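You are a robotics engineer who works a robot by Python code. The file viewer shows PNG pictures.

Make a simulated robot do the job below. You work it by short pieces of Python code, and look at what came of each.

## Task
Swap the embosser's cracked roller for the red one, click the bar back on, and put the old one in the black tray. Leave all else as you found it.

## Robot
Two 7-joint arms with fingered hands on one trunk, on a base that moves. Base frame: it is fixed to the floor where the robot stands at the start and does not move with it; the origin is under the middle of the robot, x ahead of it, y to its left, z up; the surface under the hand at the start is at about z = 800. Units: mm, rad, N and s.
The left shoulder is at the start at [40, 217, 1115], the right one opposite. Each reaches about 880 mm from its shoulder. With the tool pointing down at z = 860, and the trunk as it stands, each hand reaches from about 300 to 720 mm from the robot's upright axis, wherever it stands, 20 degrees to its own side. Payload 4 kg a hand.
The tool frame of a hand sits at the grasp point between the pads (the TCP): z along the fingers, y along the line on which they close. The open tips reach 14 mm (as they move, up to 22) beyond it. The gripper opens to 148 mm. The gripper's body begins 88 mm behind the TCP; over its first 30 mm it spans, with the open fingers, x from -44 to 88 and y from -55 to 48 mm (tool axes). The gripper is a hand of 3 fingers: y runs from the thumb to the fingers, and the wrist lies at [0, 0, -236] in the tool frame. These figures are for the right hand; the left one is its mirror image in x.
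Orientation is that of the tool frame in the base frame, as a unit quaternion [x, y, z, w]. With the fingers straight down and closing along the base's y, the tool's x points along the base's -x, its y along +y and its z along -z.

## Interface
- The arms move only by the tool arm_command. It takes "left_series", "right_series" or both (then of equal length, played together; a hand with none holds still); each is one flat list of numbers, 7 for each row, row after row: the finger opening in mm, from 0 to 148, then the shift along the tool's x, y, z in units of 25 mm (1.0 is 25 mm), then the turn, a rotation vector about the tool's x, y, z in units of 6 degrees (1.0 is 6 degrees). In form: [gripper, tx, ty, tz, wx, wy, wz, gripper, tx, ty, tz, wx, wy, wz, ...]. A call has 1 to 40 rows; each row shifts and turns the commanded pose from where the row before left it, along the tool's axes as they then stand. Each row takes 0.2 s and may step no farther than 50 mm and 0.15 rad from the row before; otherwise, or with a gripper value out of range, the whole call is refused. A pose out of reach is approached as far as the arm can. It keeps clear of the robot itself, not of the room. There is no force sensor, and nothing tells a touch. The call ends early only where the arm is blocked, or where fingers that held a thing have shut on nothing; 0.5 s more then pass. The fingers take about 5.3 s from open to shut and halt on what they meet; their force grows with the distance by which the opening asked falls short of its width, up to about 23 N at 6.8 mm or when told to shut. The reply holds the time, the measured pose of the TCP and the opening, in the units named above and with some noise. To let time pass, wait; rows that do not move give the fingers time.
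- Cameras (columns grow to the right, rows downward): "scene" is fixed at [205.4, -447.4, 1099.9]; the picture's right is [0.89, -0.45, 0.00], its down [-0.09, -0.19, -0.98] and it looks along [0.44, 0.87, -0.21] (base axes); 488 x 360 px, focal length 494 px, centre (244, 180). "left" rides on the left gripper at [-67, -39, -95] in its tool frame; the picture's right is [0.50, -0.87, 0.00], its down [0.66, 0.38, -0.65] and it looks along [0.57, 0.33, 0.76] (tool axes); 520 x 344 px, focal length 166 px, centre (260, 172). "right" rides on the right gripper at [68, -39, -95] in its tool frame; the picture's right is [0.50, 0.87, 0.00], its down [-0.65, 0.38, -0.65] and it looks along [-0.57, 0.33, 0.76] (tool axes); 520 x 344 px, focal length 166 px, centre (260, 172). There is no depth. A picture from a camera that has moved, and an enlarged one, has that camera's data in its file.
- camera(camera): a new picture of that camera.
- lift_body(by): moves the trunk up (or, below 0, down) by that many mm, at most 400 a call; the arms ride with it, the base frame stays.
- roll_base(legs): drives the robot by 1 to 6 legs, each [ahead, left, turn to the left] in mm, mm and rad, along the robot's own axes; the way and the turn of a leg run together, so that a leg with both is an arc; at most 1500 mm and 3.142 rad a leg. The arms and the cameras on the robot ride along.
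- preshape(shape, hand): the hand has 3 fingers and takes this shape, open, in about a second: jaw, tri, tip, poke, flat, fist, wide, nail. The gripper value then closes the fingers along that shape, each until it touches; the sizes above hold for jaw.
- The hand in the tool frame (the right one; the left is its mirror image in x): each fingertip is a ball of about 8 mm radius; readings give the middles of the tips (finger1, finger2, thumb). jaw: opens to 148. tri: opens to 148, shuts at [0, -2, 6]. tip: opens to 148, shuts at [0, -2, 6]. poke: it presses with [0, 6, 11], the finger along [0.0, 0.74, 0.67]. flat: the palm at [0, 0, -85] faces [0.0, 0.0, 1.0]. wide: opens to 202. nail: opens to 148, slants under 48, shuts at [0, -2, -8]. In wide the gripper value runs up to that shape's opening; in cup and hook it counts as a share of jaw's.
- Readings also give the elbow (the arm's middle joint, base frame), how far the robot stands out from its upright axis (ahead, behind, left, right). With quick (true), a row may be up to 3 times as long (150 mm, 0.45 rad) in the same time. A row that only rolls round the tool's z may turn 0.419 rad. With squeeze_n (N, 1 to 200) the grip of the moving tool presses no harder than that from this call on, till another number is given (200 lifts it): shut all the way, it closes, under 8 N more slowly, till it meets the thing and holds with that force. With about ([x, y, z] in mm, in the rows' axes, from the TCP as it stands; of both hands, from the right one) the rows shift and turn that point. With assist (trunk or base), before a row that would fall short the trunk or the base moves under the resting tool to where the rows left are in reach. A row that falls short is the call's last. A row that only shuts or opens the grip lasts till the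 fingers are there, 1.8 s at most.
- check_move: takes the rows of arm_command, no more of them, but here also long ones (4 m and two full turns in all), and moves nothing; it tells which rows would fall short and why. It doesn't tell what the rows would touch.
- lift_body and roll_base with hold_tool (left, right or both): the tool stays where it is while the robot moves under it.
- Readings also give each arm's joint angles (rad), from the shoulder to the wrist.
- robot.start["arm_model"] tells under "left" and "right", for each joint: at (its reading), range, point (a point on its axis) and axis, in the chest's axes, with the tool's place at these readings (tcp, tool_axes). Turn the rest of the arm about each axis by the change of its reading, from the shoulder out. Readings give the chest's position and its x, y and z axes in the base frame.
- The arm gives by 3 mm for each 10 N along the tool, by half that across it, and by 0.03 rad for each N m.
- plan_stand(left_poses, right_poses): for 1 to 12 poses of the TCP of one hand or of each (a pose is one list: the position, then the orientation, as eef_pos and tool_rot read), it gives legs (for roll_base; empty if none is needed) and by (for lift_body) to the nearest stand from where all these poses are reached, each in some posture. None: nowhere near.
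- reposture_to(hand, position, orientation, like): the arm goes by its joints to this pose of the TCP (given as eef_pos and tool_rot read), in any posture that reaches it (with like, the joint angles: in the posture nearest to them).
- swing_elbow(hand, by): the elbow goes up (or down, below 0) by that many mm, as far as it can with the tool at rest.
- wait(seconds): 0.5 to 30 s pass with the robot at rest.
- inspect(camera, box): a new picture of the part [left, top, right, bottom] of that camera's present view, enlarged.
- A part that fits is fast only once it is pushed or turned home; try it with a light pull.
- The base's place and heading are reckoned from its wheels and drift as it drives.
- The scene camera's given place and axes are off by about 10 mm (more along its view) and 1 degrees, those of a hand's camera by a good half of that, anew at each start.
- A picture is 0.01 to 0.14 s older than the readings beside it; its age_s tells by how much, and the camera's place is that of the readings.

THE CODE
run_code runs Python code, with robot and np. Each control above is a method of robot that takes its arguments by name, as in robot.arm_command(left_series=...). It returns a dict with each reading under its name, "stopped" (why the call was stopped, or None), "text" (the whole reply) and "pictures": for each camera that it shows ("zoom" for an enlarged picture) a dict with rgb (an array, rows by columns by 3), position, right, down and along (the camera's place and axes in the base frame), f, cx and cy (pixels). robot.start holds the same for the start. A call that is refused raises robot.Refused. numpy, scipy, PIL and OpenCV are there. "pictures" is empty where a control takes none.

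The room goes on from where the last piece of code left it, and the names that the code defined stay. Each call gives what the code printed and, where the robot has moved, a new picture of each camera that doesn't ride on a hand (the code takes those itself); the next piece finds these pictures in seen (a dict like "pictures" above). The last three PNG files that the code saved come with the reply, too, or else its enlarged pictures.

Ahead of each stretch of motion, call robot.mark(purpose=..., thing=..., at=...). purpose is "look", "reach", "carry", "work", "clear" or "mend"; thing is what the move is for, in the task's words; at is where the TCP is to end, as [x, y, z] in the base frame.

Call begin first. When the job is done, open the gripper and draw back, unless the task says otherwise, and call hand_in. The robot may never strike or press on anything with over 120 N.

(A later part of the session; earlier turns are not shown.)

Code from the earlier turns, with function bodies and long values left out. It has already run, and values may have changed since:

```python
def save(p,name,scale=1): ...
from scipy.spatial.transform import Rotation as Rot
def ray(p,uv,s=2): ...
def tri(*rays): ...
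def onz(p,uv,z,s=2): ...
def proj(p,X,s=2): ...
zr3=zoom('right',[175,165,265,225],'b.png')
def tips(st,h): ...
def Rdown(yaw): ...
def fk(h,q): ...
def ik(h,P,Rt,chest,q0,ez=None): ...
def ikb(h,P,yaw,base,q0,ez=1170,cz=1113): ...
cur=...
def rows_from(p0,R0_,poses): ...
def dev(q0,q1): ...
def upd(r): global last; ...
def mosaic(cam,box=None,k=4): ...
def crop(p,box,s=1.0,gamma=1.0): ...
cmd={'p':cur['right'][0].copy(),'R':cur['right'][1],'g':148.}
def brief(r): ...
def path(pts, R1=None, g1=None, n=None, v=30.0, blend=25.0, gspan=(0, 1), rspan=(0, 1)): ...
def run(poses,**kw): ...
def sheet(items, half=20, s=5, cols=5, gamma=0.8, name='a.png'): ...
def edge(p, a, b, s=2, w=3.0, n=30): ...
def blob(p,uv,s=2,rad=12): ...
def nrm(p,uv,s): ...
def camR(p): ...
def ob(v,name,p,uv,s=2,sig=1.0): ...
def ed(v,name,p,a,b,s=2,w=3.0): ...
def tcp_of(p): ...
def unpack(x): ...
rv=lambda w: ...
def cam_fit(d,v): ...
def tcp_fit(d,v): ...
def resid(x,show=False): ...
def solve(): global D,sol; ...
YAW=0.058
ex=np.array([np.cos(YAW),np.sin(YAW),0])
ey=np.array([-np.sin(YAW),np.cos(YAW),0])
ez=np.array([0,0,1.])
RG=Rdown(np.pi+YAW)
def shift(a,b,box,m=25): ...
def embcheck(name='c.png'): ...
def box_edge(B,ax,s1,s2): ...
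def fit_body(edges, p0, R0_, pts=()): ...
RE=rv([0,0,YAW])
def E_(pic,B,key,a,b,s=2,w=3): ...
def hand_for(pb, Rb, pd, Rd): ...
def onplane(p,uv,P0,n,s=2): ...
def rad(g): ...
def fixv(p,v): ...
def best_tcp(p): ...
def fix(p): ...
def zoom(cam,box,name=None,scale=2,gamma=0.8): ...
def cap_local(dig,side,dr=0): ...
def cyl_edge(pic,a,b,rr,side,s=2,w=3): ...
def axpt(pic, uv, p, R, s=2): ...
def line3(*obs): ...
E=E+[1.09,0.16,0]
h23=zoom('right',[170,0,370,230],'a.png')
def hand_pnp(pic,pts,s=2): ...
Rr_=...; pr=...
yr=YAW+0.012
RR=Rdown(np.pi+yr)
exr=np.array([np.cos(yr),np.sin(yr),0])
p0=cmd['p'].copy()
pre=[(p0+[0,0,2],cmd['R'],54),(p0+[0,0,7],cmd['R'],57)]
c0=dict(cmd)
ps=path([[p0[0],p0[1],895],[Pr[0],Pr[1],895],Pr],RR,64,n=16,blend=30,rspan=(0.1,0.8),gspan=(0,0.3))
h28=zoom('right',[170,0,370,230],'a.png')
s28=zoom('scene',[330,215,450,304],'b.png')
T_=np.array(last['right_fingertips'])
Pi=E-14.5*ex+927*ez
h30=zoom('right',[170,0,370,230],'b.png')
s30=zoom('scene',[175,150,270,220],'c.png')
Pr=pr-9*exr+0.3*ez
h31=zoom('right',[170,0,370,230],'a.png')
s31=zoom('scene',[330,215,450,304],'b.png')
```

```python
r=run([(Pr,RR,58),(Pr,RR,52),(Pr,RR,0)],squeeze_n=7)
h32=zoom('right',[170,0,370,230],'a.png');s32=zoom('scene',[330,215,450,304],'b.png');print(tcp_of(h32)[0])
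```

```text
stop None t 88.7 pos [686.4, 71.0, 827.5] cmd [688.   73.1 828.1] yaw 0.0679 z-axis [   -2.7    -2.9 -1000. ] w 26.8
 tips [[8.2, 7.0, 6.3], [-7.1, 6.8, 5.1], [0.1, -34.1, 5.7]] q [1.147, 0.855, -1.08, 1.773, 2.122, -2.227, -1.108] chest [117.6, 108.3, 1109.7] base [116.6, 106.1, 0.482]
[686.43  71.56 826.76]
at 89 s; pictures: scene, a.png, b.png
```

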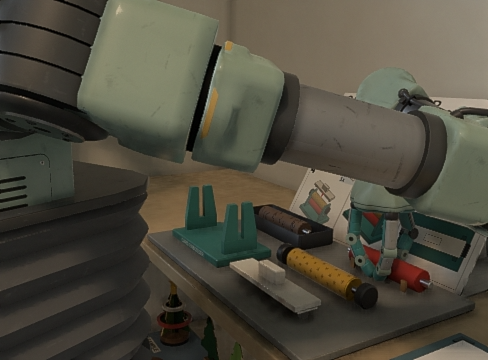

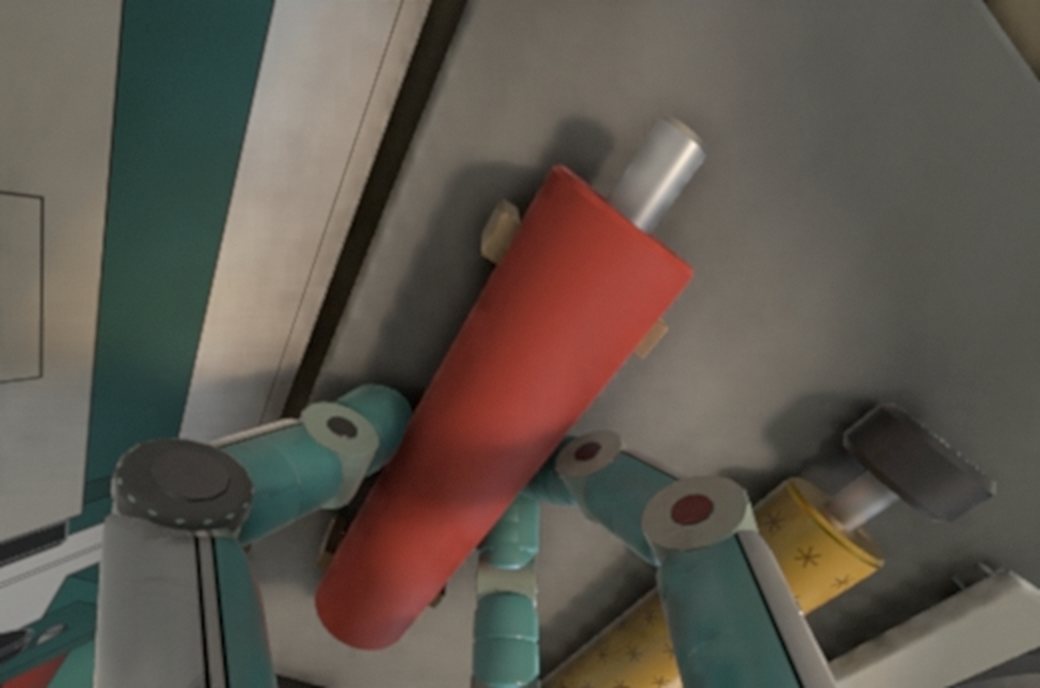

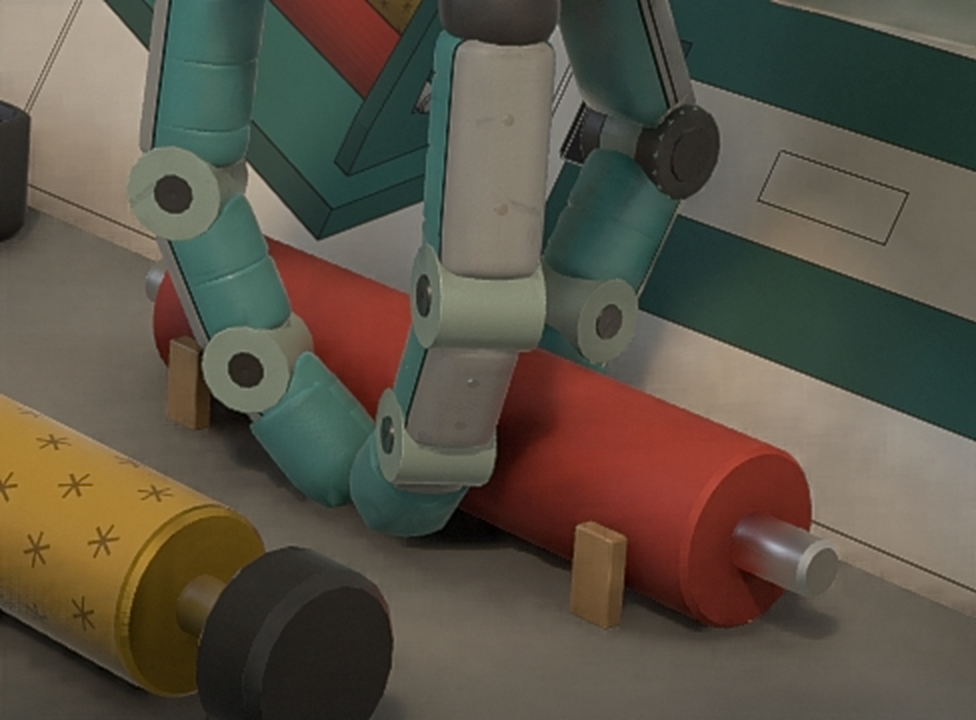

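```python
robot.mark(purpose='carry',thing='red roller',at=list(E-14*ex+853*ez))
Pi=E-14*ex+925*ez
r=run(path([[Pr[0]-2,Pr[1],945],[Pi[0],Pi[1],945],Pi],RG,n=20,blend=45,rspan=(0.2,0.8)))
h33=zoom('right',[170,0,370,230],'a.png');s33=zoom('scene',[175,150,270,220],'b.png');h33z=zoom('right',[245,20,355,105],'c.png');print(tcp_of(h33)[0])
```

```text
stop None t 93.3 pos [518.0, 298.1, 924.9] cmd [517.8 296.8 925. ] yaw 0.0552 z-axis [   -4.4     4.1 -1000. ] w 26.8
 tips [[6.9, 5.9, 6.2], [-5.9, 5.6, 6.1], [0.5, -36.0, 5.4]] q [1.548, 0.283, -1.379, 1.805, 2.354, -2.18, -0.433] chest [118.0, 109.7, 1114.1] base [116.6, 106.1, 0.482]
[518.43 298.09 924.53]
at 93 s; pictures: scene, a.png, b.png, c.png
```

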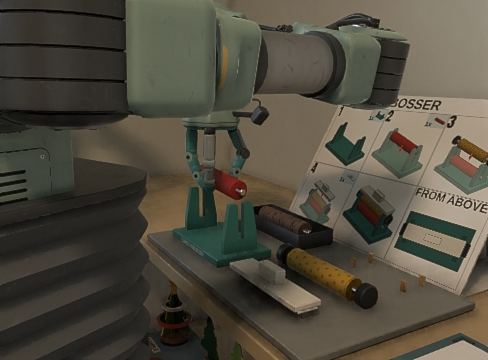

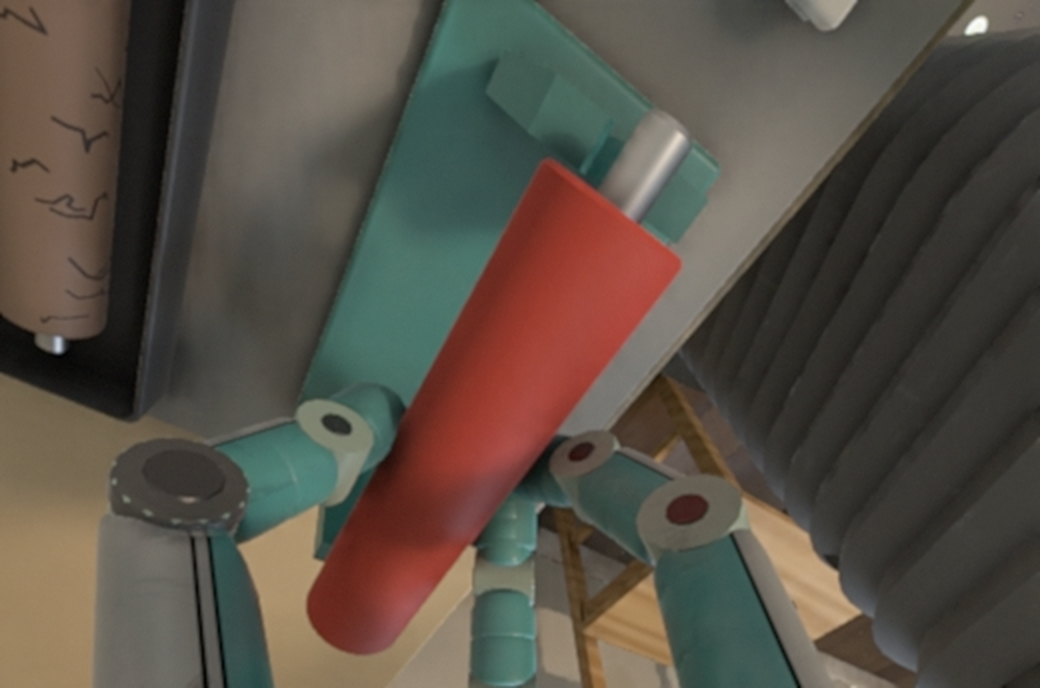

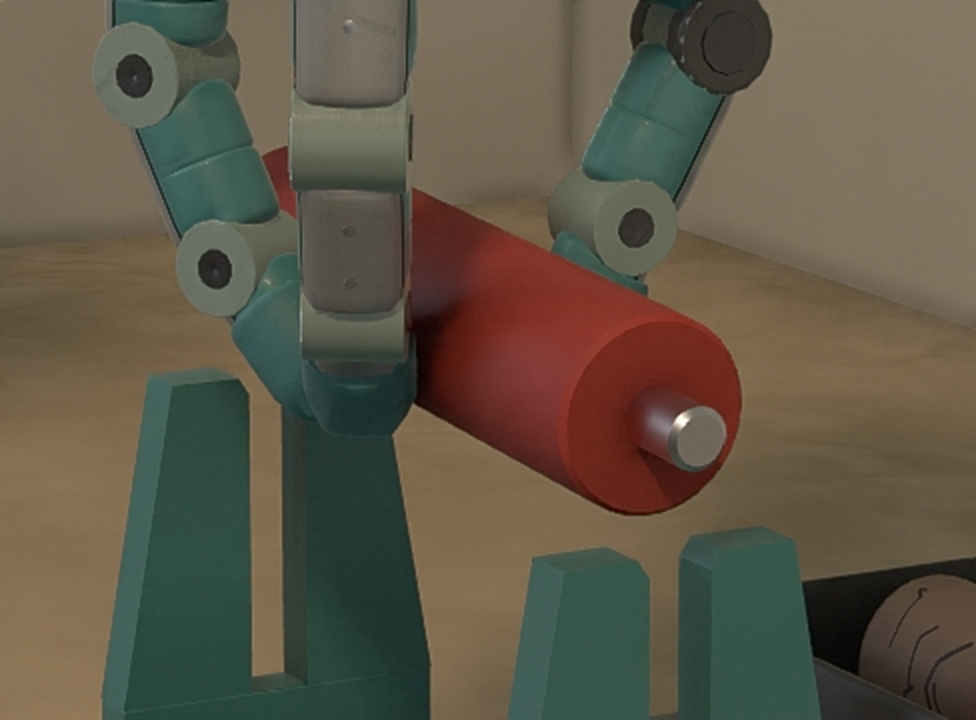

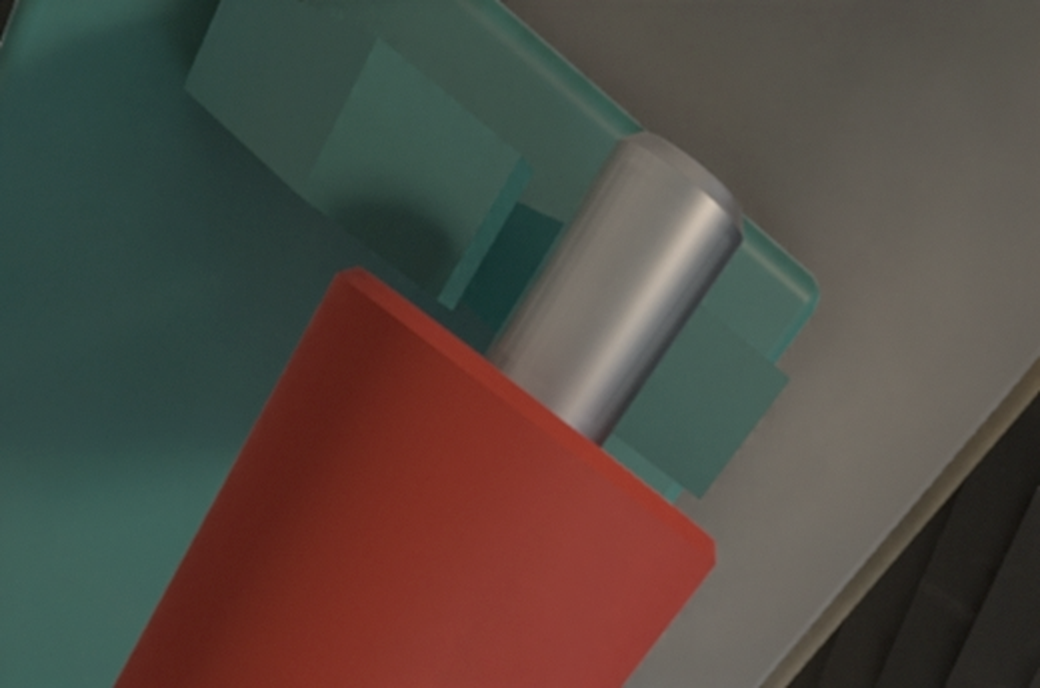

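```python
t_,Rh=hand_pnp(h33z,[('BO',(379,39)),('BI',(303,195)),('FO',(790,379)),('FI',(701,498)),('KI',(184,90))]);h33['best']=h33z['best']
eds=[cyl_edge(h33z,(328,285),(118,680),16,(1,0,0)),cyl_edge(h33z,(708,573),(628,680),16,(-1,0,0)),cyl_edge(h33,(536,174),(412,394),16,(1,0,0)),cyl_edge(h33,(470,550),(398,635),16,(-1,0,0)),cyl_edge(h33,(675,277),(560,428),16,(-1,0,0)),cyl_edge(h33,(360,490),(335,538),16,(1,0,0)),cyl_edge(s33,(418,189),(545,249),16,(0,0,1)),cyl_edge(s33,(422,407),(600,505),16,(0,0,-1))]
pc,Rc,res=fit_body(eds,E+925*ez,RE);print(RE.T@(pc-E),np.degrees(Rot.from_matrix(RE.T@Rc).as_rotvec()),res)
def cylhit(pic,uv,p,R,rr,s=2):
    o,d=ray(fix(pic),uv,s);o=(o-p)@R;d=d@R;a=d[0]**2+d[2]**2;b=o[0]*d[0]+o[2]*d[2];c=o[0]**2+o[2]**2-rr*rr
    t=(-b-np.sqrt(max(b*b-a*c,0)))/a;return round(float(o[1]+t*d[1]),2)
A,B=edge(h33z,(440,322),(680,505));print('near end face',[cylhit(h33z,x,pc,Rc,15) for x in (A,B)])
A,B=edge(h33,(325,643),(340,651));print('far rim',[cylhit(h33,x,pc,Rc,15.9) for x in (A,B)])
print('axle end',axpt(s33,(700,439),pc,Rc),cylhit(h33z,(700,166),pc,Rc,4))
for nm,uv in (('far FI',(172,387)),('far BI',(380,363)),('far FO',(148,376)),('far BO',(353,352)),('near FI',(533,558)),('near FO',(559,571)),('near BO',(794,540)),('near BI',(762,526))): print(nm,RE.T@(onz(fix(s30),uv,903.2)-E),RE.T@(onplane(s30,uv,E+(-20 if 'F' in nm else 20)*ex,ex)-E))
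for nm,pic,uv in (('far foot back inner',h23,(296,528)),): print(nm,RE.T@(onz(fix(pic),uv,826)-E))
```

```text
hand by frame [519.09 298.41 926.22] rel [-12.63   1.54 926.22] minus cmd [1.28 1.62 1.22] res [-1.   0.5 -0.3 -1.2  1.4 -0.9 -1.8 -0.   1.4  1.4 -0.4  1.3 -0.7]
[  2.24  -0.02 924.95] [ 2.43  0.   -0.82] [-0.03 -0.18 -0.08 -0.08 -0.14 -0.38 -0.19  0.03 -0.16 -0.12 -0.2   0.18 -0.03 -0.11 -0.25 -0.11]
near end face [-64.42, -64.39]
far rim [64.19, 64.31]
axle end (-77.7, 0.1) -78.79
far FI [-20.08  66.1  903.2 ] [-20.    66.29 903.15]
far BI [ 19.74  66.39 903.2 ] [ 20.    66.91 903.07]
far FO [-20.2   75.92 903.2 ] [-20.    76.37 903.09]
far BO [ 19.55  76.69 903.2 ] [ 20.    77.62 902.97]
near FI [-20.15 -64.99 903.2 ] [-20.   -64.71 903.12]
near FO [-20.34 -73.5  903.2 ] [-20.   -72.87 903.01]
near BO [ 19.72 -74.31 903.2 ] [ 20.   -73.84 903.06]
near BI [ 19.82 -64.62 903.2 ] [ 20.   -64.32 903.11]
far foot back inner [ 28.72  67.31 826.  ]
at 93 s; pictures: none, as the robot has not moved
```

```python
cmd['p']=t_.copy()
P1,R1_=hand_for(pc,Rc,E-0.2*ex+0.1*ey+921*ez,RE)
r=run(path([P1],R1_,n=3))
h34=zoom('right',[170,0,370,230],'a.png');s34=zoom('scene',[175,150,270,220],'b.png');h34z=zoom('right',[245,20,355,105],'c.png')
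```

```text
stop None t 94.9 pos [515.7, 297.1, 922.5] cmd [516.6 298.2 922.2] yaw 0.0720 z-axis [  -2.7  -44.  -999. ] w 26.8
 tips [[6.9, 5.9, 6.2], [-5.7, 5.2, 5.7], [0.5, -36.0, 5.4]] q [1.564, 0.26, -1.415, 1.778, 2.388, -2.197, -0.436] chest [118.0, 109.8, 1114.1] base [116.7, 106.1, 0.482]
at 95 s; pictures: scene, a.png, b.png, c.png
```

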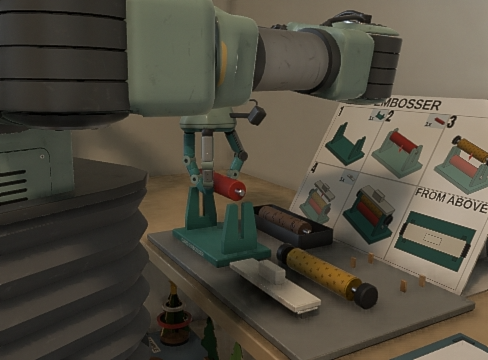

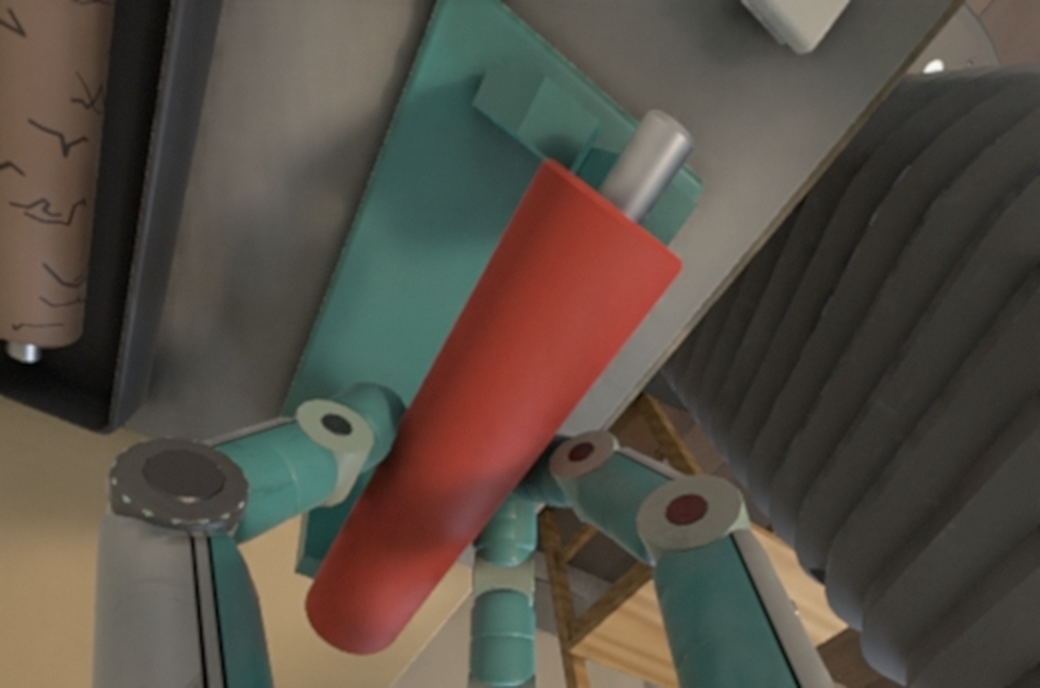

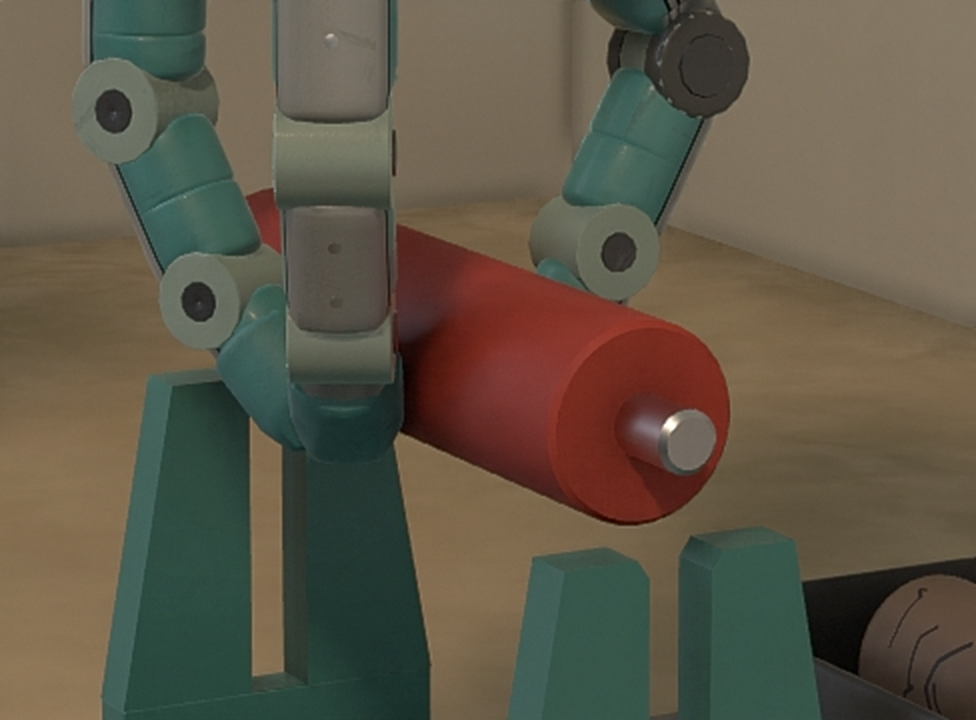

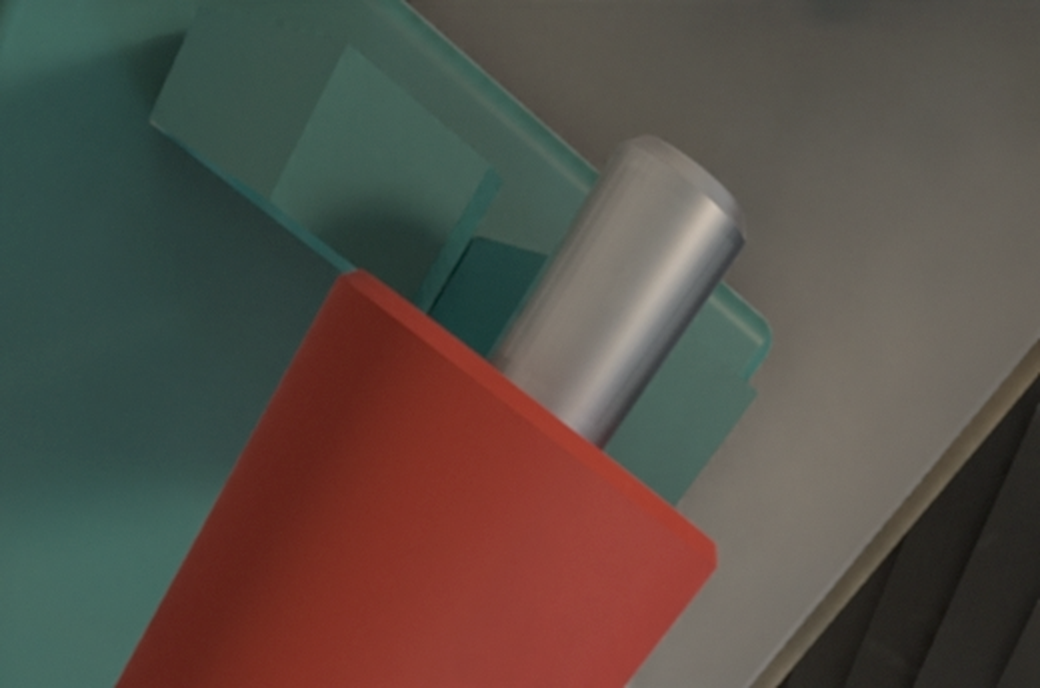

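```python
t_,Rh=hand_pnp(h34z,[('BO',(350,46)),('BI',(272,199)),('FO',(758,390)),('KI',(150,121))]);h34['best']=h34z['best']
eds=[cyl_edge(h34z,(329,288),(121,680),16,(1,0,0)),cyl_edge(h34z,(709,576),(631,680),16,(-1,0,0)),cyl_edge(h34,(536,174),(412,394),16,(1,0,0)),cyl_edge(h34,(470,550),(398,635),16,(-1,0,0)),cyl_edge(h34,(675,278),(560,428),16,(-1,0,0)),cyl_edge(h34,(360,490),(334,538),16,(1,0,0)),cyl_edge(s34,(402,225),(532,271),16,(0,0,1)),cyl_edge(s34,(405,432),(590,513),16,(0,0,-1))]
pc,Rc,res=fit_body(eds,E+921*ez,RE);print(RE.T@(pc-E),np.degrees(Rot.from_matrix(RE.T@Rc).as_rotvec()),res)
A,B=edge(h34z,(440,324),(680,508));print('near end face',[cylhit(h34z,x,pc,Rc,15) for x in (A,B)])
A,B=edge(h34,(324,643),(339,651));print('far rim',[cylhit(h34,x,pc,Rc,15.9) for x in (A,B)])
print('axle end',axpt(s34,(690,442),pc,Rc),'cam y',RE.T@(fix(h34z)['position']-E))
# body length from the view over the pegs
p2,R2_,res=fit_body([cyl_edge(h30,(515,110),(372,400),16,(1,0,0)),cyl_edge(h30,(570,228),(458,410),16,(-1,0,0)),cyl_edge(s31,(260,235),(445,312),16,(0,0,1)),cyl_edge(s31,(590,373),(770,448),16,(0,0,1)),cyl_edge(s31,(240,411),(420,494),16,(0,0,-1))],pr,RE)
A,B=edge(h30,(530,102),(598,156));print(res,[cylhit(h30,x,p2,R2_,15) for x in (A,B)],axpt(h30,(519,102),p2,R2_),axpt(h30,(605,168),p2,R2_))
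def cylhit2(pic,uv,p,R,rr,s=2):
    o,d=ray(pic,uv,s);o=(o-p)@R;d=d@R;a=d[0]**2+d[2]**2;b=o[0]*d[0]+o[2]*d[2];c=o[0]**2+o[2]**2-rr*rr
    t=(-b-np.sqrt(max(b*b-a*c,0)))/a;return round(float(o[1]+t*d[1]),2)
b_=fixv(zr3,'h0')
print('side view ends',[cylhit2(b_,x,pr,Rr_,15) for x in edge(zr3,(190,195),(177,232))],[cylhit2(b_,x,pr,Rr_,15) for x in edge(zr3,(791,390),(780,425))])
```

```text
hand by frame [516.52 297.46 922.7 ] rel [-15.25   0.74 922.7 ] minus cmd [-0.11 -0.77  0.49] res [-1.4  0.4 -1.1 -1.5  0.8  0.2 -1.5  0.2  1.8  1.7 -1.4]
[ -0.49   0.   920.85] [-0.44 -0.   -0.16] [ 0.04 -0.13  0.01  0.01  0.01 -0.38 -0.02  0.17 -0.09 -0.02  0.38  0.11 -0.12 -0.12 -0.18 -0.05]
near end face [-65.08, -65.08]
far rim [64.68, 64.81]
axle end (-77.9, 0.1) cam y [  29.43  -63.32 1026.88]
[-4.86 -0.97 -0.41 -3.28 -0.17 -0.18 -0.11 -0.27 -4.14 -4.05] [50.45, 51.18] (51.2, 10.7) (51.9, 16.4)
side view ends [-64.68, -64.49] [64.27, 64.31]
at 95 s; pictures: none, as the robot has not moved
```

```python
cmd['p']=t_.copy();pc0=pc-0.6*ey
P1,R1_=hand_for(pc0,Rc,E-0.25*ex+920*ez,RE)
r=run(path([P1,P1-21*ez],R1_,n=8,blend=1,rspan=(0,0.1)))
h35=zoom('right',[170,0,370,230],'a.png');s35=zoom('scene',[175,165,270,235],'b.png');z=embcheck()
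print(shift(h34,h35,[300,50,355,100]),shift(h34,h35,[148,280,200,332]))
```

```text
stop None t 96.7 pos [515.5, 295.2, 899.2] cmd [516.7 298.  900.9] yaw 0.0750 z-axis [   1.4  -36.7 -999.3] w 25.4
 tips [[6.1, 5.0, 6.1], [-5.7, 5.2, 5.7], [0.2, -34.5, 6.5]] q [1.513, 0.265, -1.417, 1.794, 2.321, -2.182, -0.447] chest [117.6, 110.1, 1114.1] base [116.6, 106.1, 0.482]
embosser shift px (0.43 mm each): far corner (2.1, -0.33, 0.99) text (2.22, -0.9, 0.89) near corner (2.31, -0.59, 0.96) back corner (2.12, -0.7, 0.98)
(8.06, 8.36, 0.84) (-11.23, -10.38, 0.76)
at 97 s; pictures: scene, a.png, b.png, c.png
```

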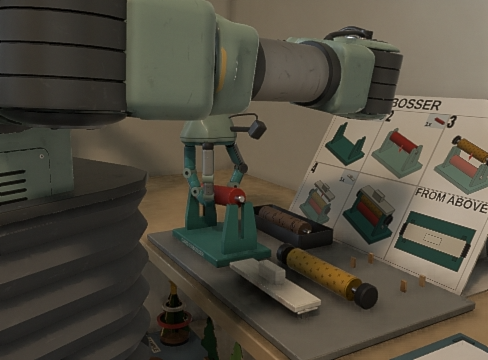

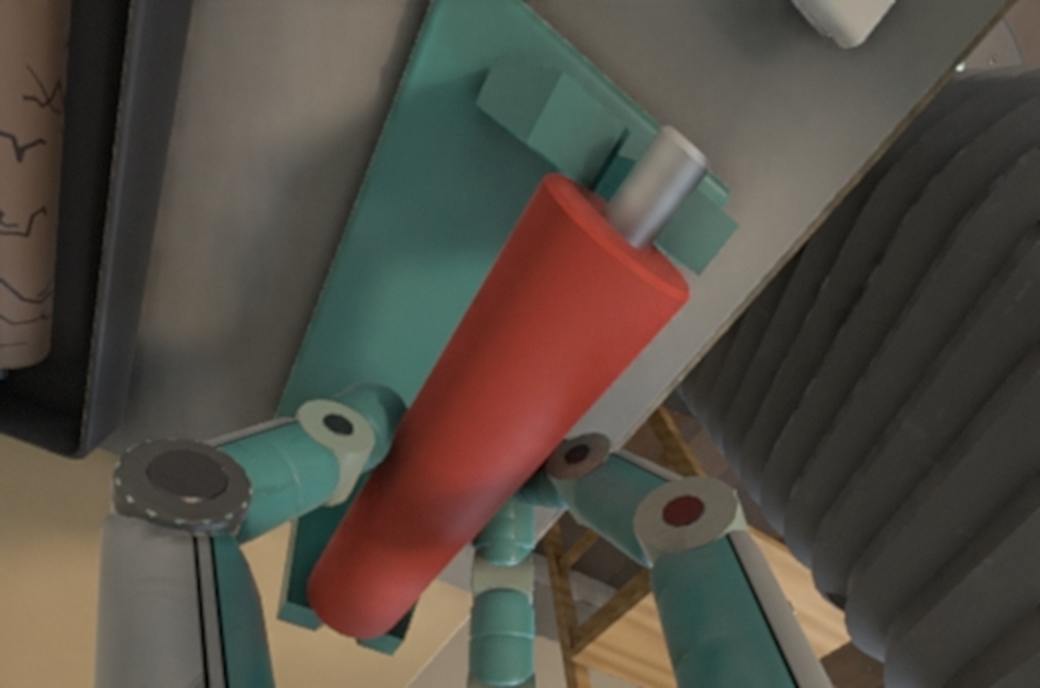

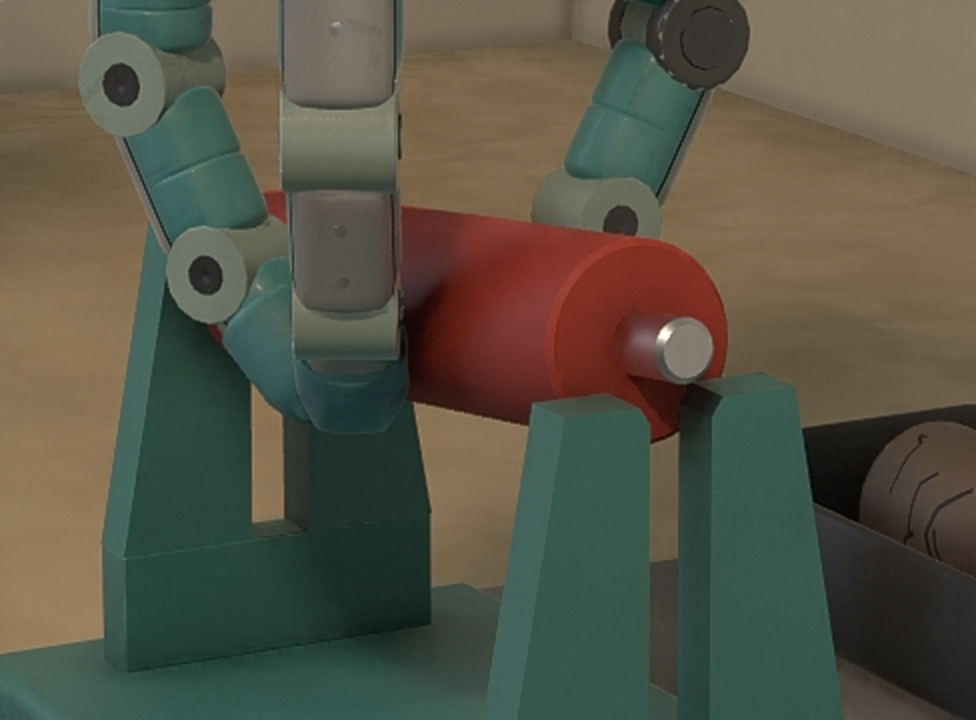

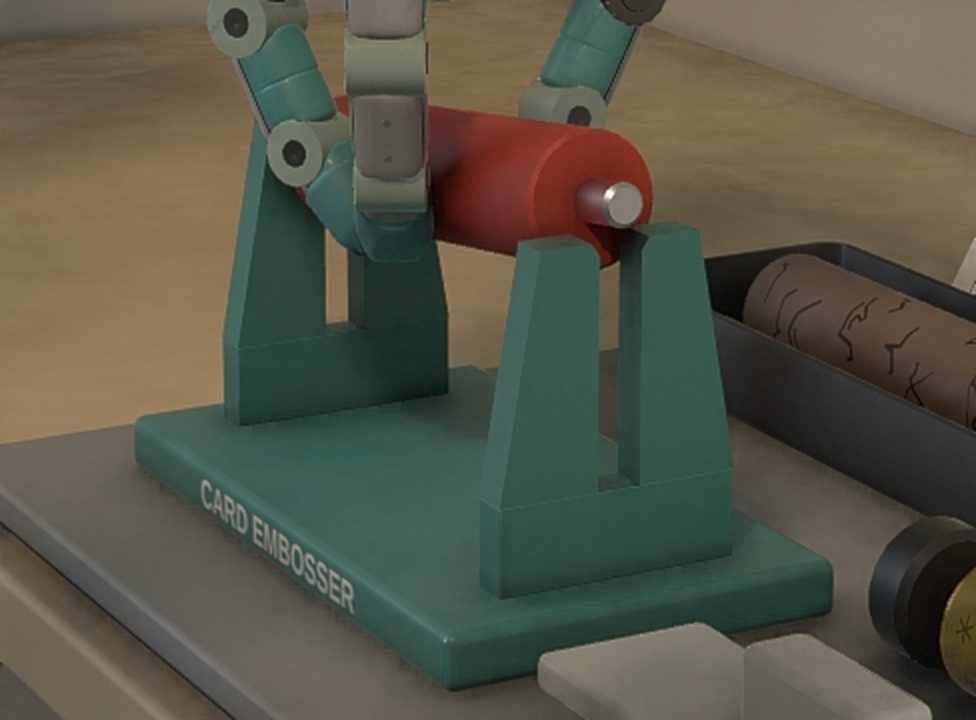

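```python
h35z=zoom('right',[245,15,365,110],'a.png')
t_,Rh=hand_pnp(h35,[('BO',(563,70)),('BI',(526,143)),('FO',(738,225)),('FI',(698,275)),('KI',(476,104)),((20,65.5,903.3),(278,616)),((-20,75,903.3),(390,654))])
eds=[cyl_edge(h35,(537,186),(415,385),16,(1,0,0)),cyl_edge(h35,(465,553),(410,615),16,(-1,0,0)),cyl_edge(h35,(680,310),(572,432),16,(-1,0,0)),cyl_edge(h35,(355,492),(315,560),16,(1,0,0)),cyl_edge(s35,(405,205),(600,232),16,(0,0,1)),cyl_edge(s35,(415,403),(525,426),16,(0,0,-1))]
pc,Rc,res=fit_body(eds,E+900*ez,RE);print(RE.T@(pc-E),np.degrees(Rot.from_matrix(RE.T@Rc).as_rotvec()),res)
A,B=edge(h35,(597,222),(645,254));ne=[cylhit(h35,x,pc,Rc,15) for x in (A,B)];print('near end face',ne,axpt(h35,(545,177),pc,Rc),axpt(h35,(689,297),pc,Rc))
print('axle end',axpt(s35,(688,348),pc,Rc));print('tips',(t_+np.array(last['right_fingertips'])@Rh.T-pc)@Rc)
```

```text
hand by frame [515.76 296.59 899.24] rel [-16.06  -0.08 899.24] minus cmd [-0.97 -1.43 -1.62] res [-1.   0.2  0.2 -1.7  0.9 -0.8 -1.8  1.2  1.7  1.3  1.3 -1.4 -1.   1.8 -5.3  0.6  3. ]
[ -0.2    0.18 901.27] [-7.59  0.   -0.12] [-0.54 -0.75 -0.46 -0.16 -0.35 -0.36 -0.14 -0.22 -0.08 -0.07 -0.32 -0.26]
near end face [-66.08, -65.88] (-63.6, 15.4) (-63.9, 15.4)
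axle end (-77.6, 0.5)
tips [[-20.75  -5.62  -8.7 ]
 [-21.18   6.09  -7.19]
 [ 18.63   1.07  -8.51]]
at 97 s; pictures: a.png
```

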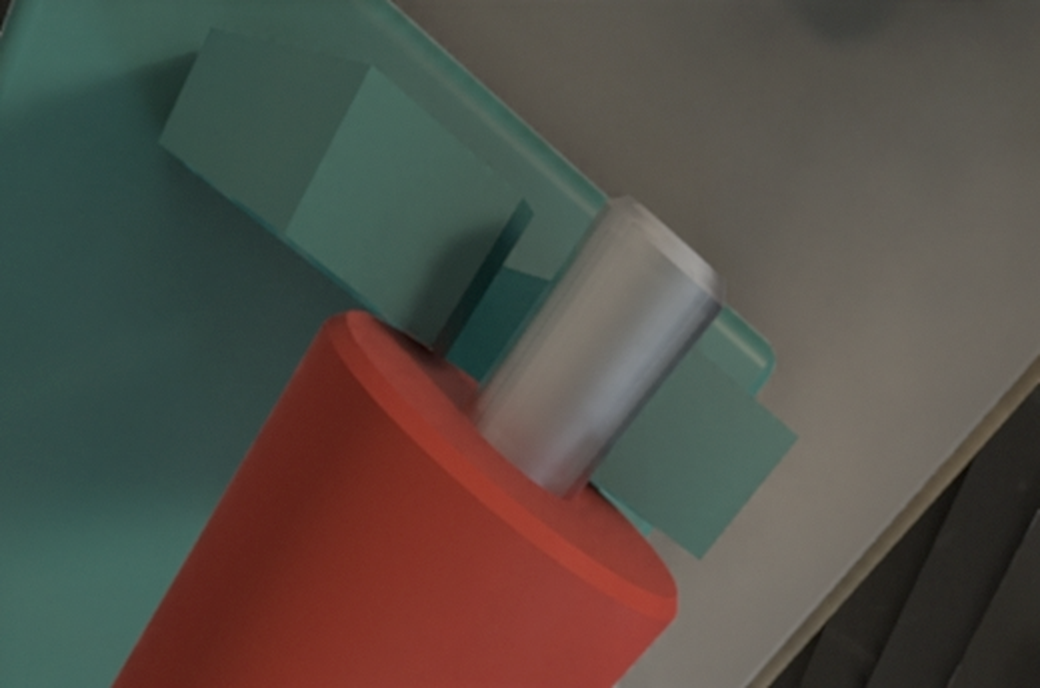

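```python
cmd['p']=t_.copy();pc0=pc-0.4*ey
P1,R1_=hand_for(pc0,Rc,E-0.2*ex+0.9*ey+904*ez,RE)
robot.mark(purpose='mend',thing='red roller',at=list(P1))
r=run(path([P1],R1_,n=5))
h36=zoom('right',[170,0,370,230],'a.png');s36=zoom('scene',[175,165,270,235],'b.png');z=embcheck(None);h36z=zoom('right',[245,15,365,110],'c.png')
```

```text
stop None t 98.0 pos [515.3, 295.7, 901.9] cmd [515.7 297.9 902. ] yaw 0.0779 z-axis [  -6.6   95.9 -995.4] w 26.1
 tips [[6.1, 5.0, 6.1], [-5.7, 5.2, 5.7], [0.2, -34.5, 6.5]] q [1.442, 0.333, -1.323, 1.897, 2.208, -2.122, -0.473] chest [118.1, 109.5, 1114.1] base [116.7, 106.0, 0.482]
embosser shift px (0.43 mm each): far corner (2.79, -0.75, 0.99) text (2.25, -1.02, 0.89) near corner (2.35, -0.81, 0.97) back corner (2.08, -0.94, 0.99)
at 98 s; pictures: scene, a.png, b.png, c.png
```

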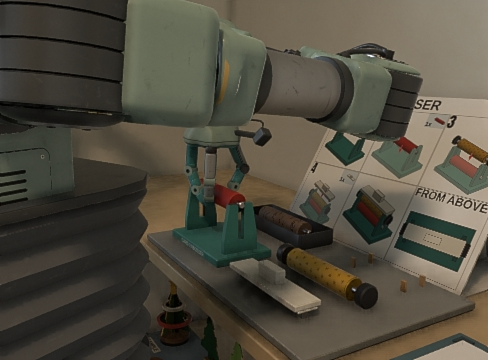

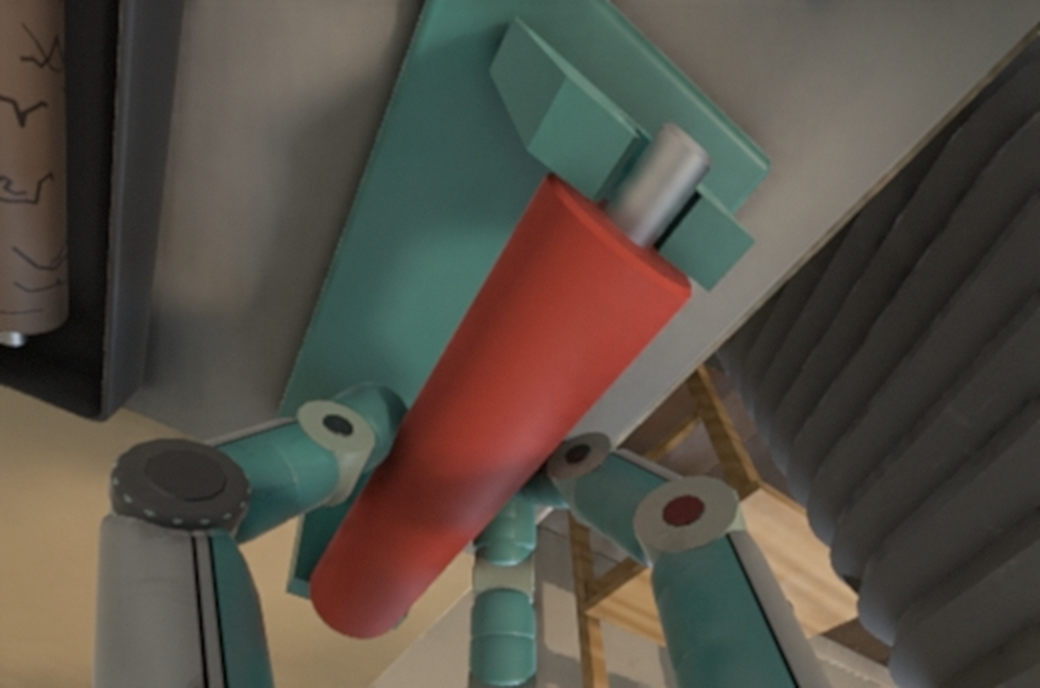

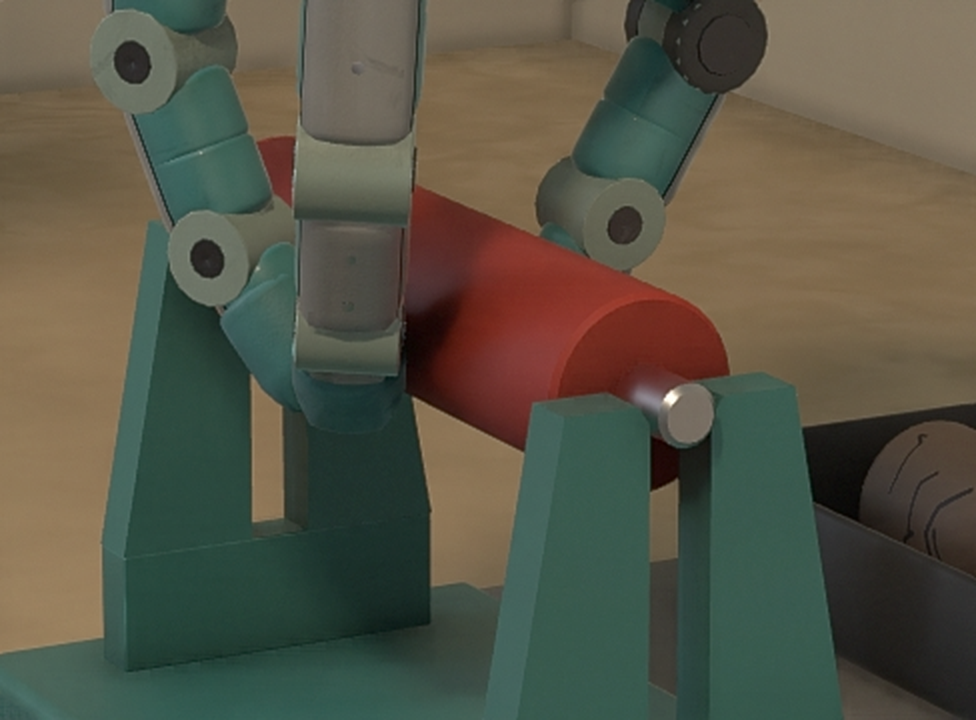

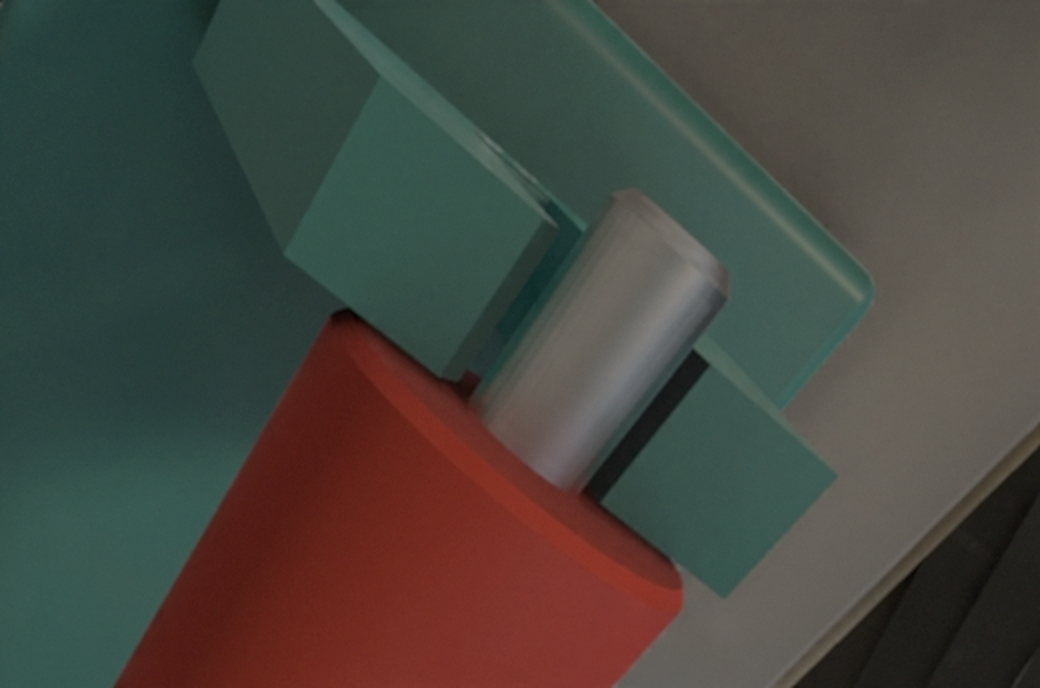

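```python
t_,Rh=hand_pnp(h36z,[('BO',(380,77)),('BI',(285,255)),('FO',(838,475)),('FI',(724,599)),('KI',(192,63))]);h36['best']=h36z['best']
def red_fit(h,hz,s,top,bot,z0):
    eds=[cyl_edge(hz,(324,330),(118,680),16,(1,0,0)),cyl_edge(hz,(676,617),(625,680),16,(-1,0,0)),cyl_edge(h,(538,186),(417,385),16,(1,0,0)),cyl_edge(h,(467,553),(412,615),16,(-1,0,0)),cyl_edge(h,(682,308),(573,432),16,(-1,0,0)),cyl_edge(h,(357,492),(317,560),16,(1,0,0)),cyl_edge(s,*top,16,(0,0,1)),cyl_edge(s,*bot,16,(0,0,-1))]
    pc,Rc,res=fit_body(eds,E+z0*ez,RE);print(RE.T@(pc-E),np.degrees(Rot.from_matrix(RE.T@Rc).as_rotvec()),res);return pc,Rc
pc,Rc=red_fit(h36,h36z,s36,((420,187),(535,235)),((410,395),(520,449)),904)
A,B=edge(h36z,(450,451),(550,527));print('near end face',[cylhit(h36z,x,pc,Rc,15) for x in (A,B)],axpt(h36z,(331,319),pc,Rc),axpt(h36z,(683,607),pc,Rc))
print('axle end',axpt(s36,(689,416),pc,Rc))
```

```text
hand by frame [516.2  296.56 902.21] rel [-15.63  -0.14 902.21] minus cmd [ 0.52 -1.39  0.2 ] res [-1.5  0.2 -0.5 -1.4  1.9 -0.2 -2.1 -0.7  2.2  1.8 -1.1  1.1 -1.4]
[ -0.68   0.   902.23] [ 0.26  0.   -0.08] [-0.07 -0.18 -0.1  -0.08 -0.15 -0.34 -0.06  0.1  -0.17 -0.1   0.14  0.06 -0.16 -0.05 -0.21 -0.17]
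near end face [-64.35, -64.71] (-63.5, 15.8) (-64.1, 15.8)
axle end (-78.0, 0.1)
at 98 s; pictures: none, as the robot has not moved
```

```python
cmd['p']=t_.copy();p0=cmd['p']+0.5*ex+0.7*ey
robot.mark(purpose='carry',thing='red roller',at=[p0[0],p0[1],851])
r=run(path([p0-1*ez,p0-20*ez],n=6,blend=1))
h37=zoom('right',[170,0,370,230],'a.png');s37=zoom('scene',[175,175,270,245],'b.png');z=embcheck(None);h37z=zoom('right',[245,15,365,110],'c.png')
print(shift(h36,h37,[148,280,200,325]))
```

```text
stop None t 99.5 pos [516.9, 298.2, 883.3] cmd [516.7 297.3 882.2] yaw 0.0779 z-axis [  -6.6   95.9 -995.4] w 25.9
 tips [[6.1, 5.0, 6.1], [-4.8, 5.3, 5.8], [0.2, -34.5, 6.5]] q [1.386, 0.33, -1.309, 1.892, 2.162, -2.136, -0.483] chest [117.7, 109.5, 1113.6] base [116.6, 106.1, 0.482]
embosser shift px (0.43 mm each): far corner (3.06, -0.59, 0.98) text (2.88, -0.29, 0.9) near corner (2.46, -0.75, 0.97) back corner (2.17, -0.81, 0.98)
(11.11, 17.87, 0.78)
at 100 s; pictures: scene, a.png, b.png, c.png
```

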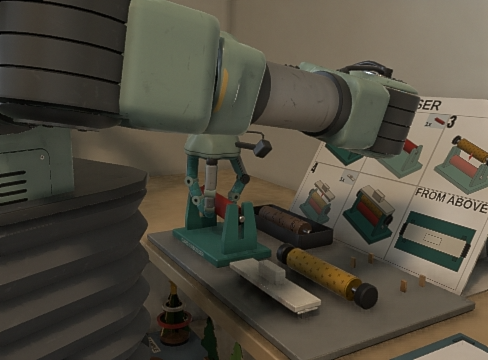

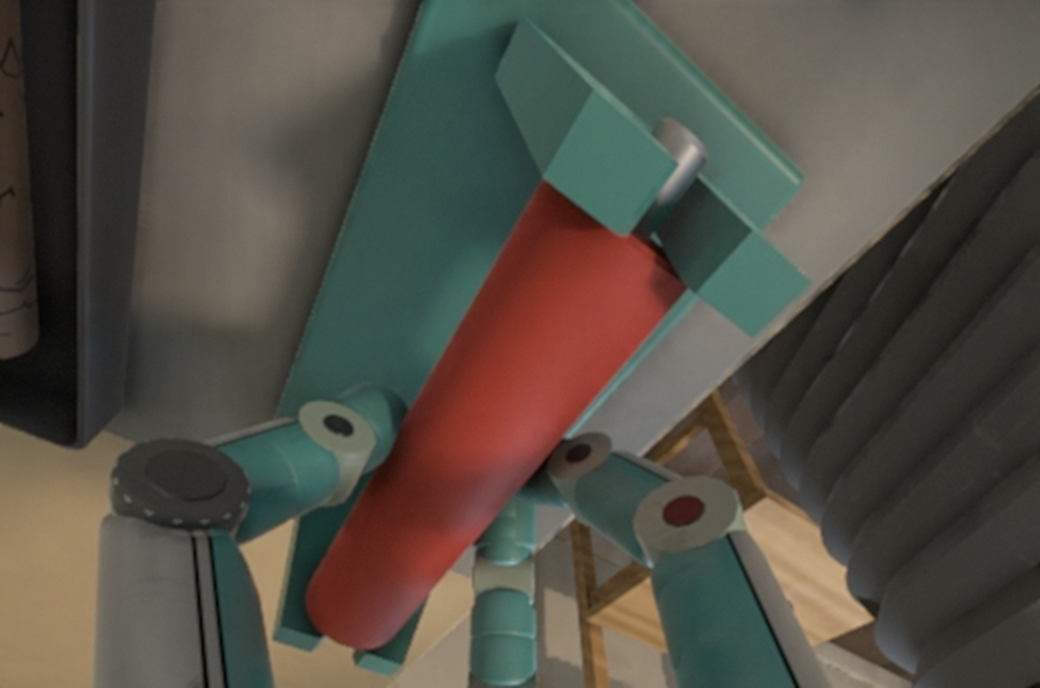

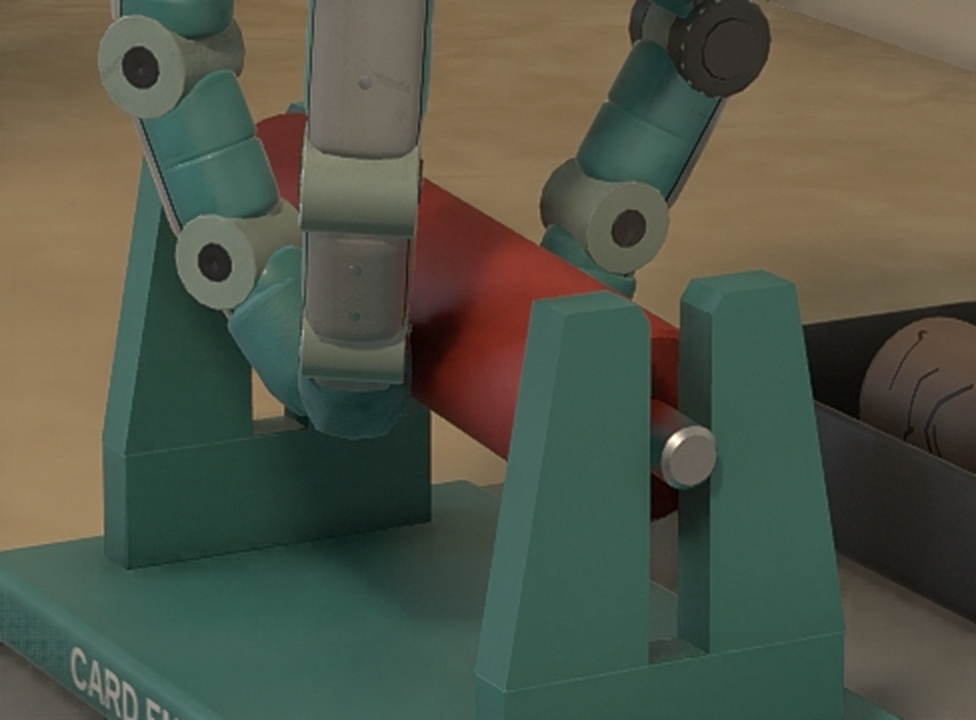

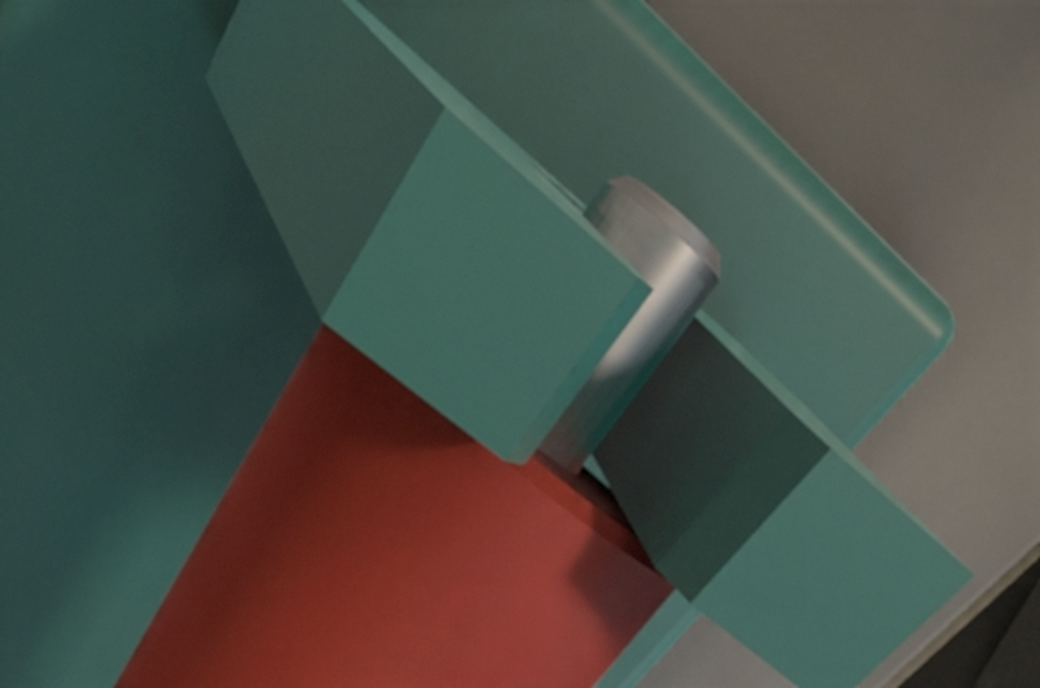

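```python
t_,Rh=hand_pnp(h37z,[('BO',(445,107)),('BI',(323,320)),('FO',(972,574)),('KI',(205,76))]);h37['best']=h37z['best']
eds=[cyl_edge(h37z,(316,332),(118,680),16,(1,0,0)),cyl_edge(h37z,(668,600),(600,680),16,(-1,0,0)),cyl_edge(h37,(536,188),(417,385),16,(1,0,0)),cyl_edge(h37,(467,553),(404,628),16,(-1,0,0)),cyl_edge(h37,(680,298),(570,428),16,(-1,0,0)),cyl_edge(h37,(357,492),(314,570),16,(1,0,0)),cyl_edge(s37,(428,179),(538,244),16,(0,0,1)),cyl_edge(s37,(415,395),(502,453),16,(0,0,-1))]
pc,Rc,res=fit_body(eds,E+883*ez,RE);print(RE.T@(pc-E),np.degrees(Rot.from_matrix(RE.T@Rc).as_rotvec()),res)
print('axle end',axpt(s37,(692,457),pc,Rc),axpt(h37z,(610,181),pc,Rc),axpt(h37z,(720,279),pc,Rc))
print('tips',(t_+np.array(last['right_fingertips'])@Rh.T-pc)@Rc)
```

```text
hand by frame [517.56 297.94 883.93] rel [-14.19   1.16 883.93] minus cmd [0.9  0.66 1.72] res [-1.2  0.8 -0.9 -1.6  2.   0.5 -3.2  0.7  1.6  1.  -0.6]
[  0.54  -0.07 884.16] [ 3.84  0.   -0.15] [-0.08 -0.24 -0.07 -0.05 -0.   -0.42 -0.22  0.3  -0.12 -0.03  0.21  0.14 -0.15 -0.16 -0.24 -0.18]
axle end (-77.1, 0.3) (-77.6, 4.6) (-77.5, 4.9)
tips [[-19.62  -4.85  -6.57]
 [-20.14   6.02  -5.97]
 [ 19.75   1.88  -6.86]]
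at 100 s; pictures: none, as the robot has not moved
```

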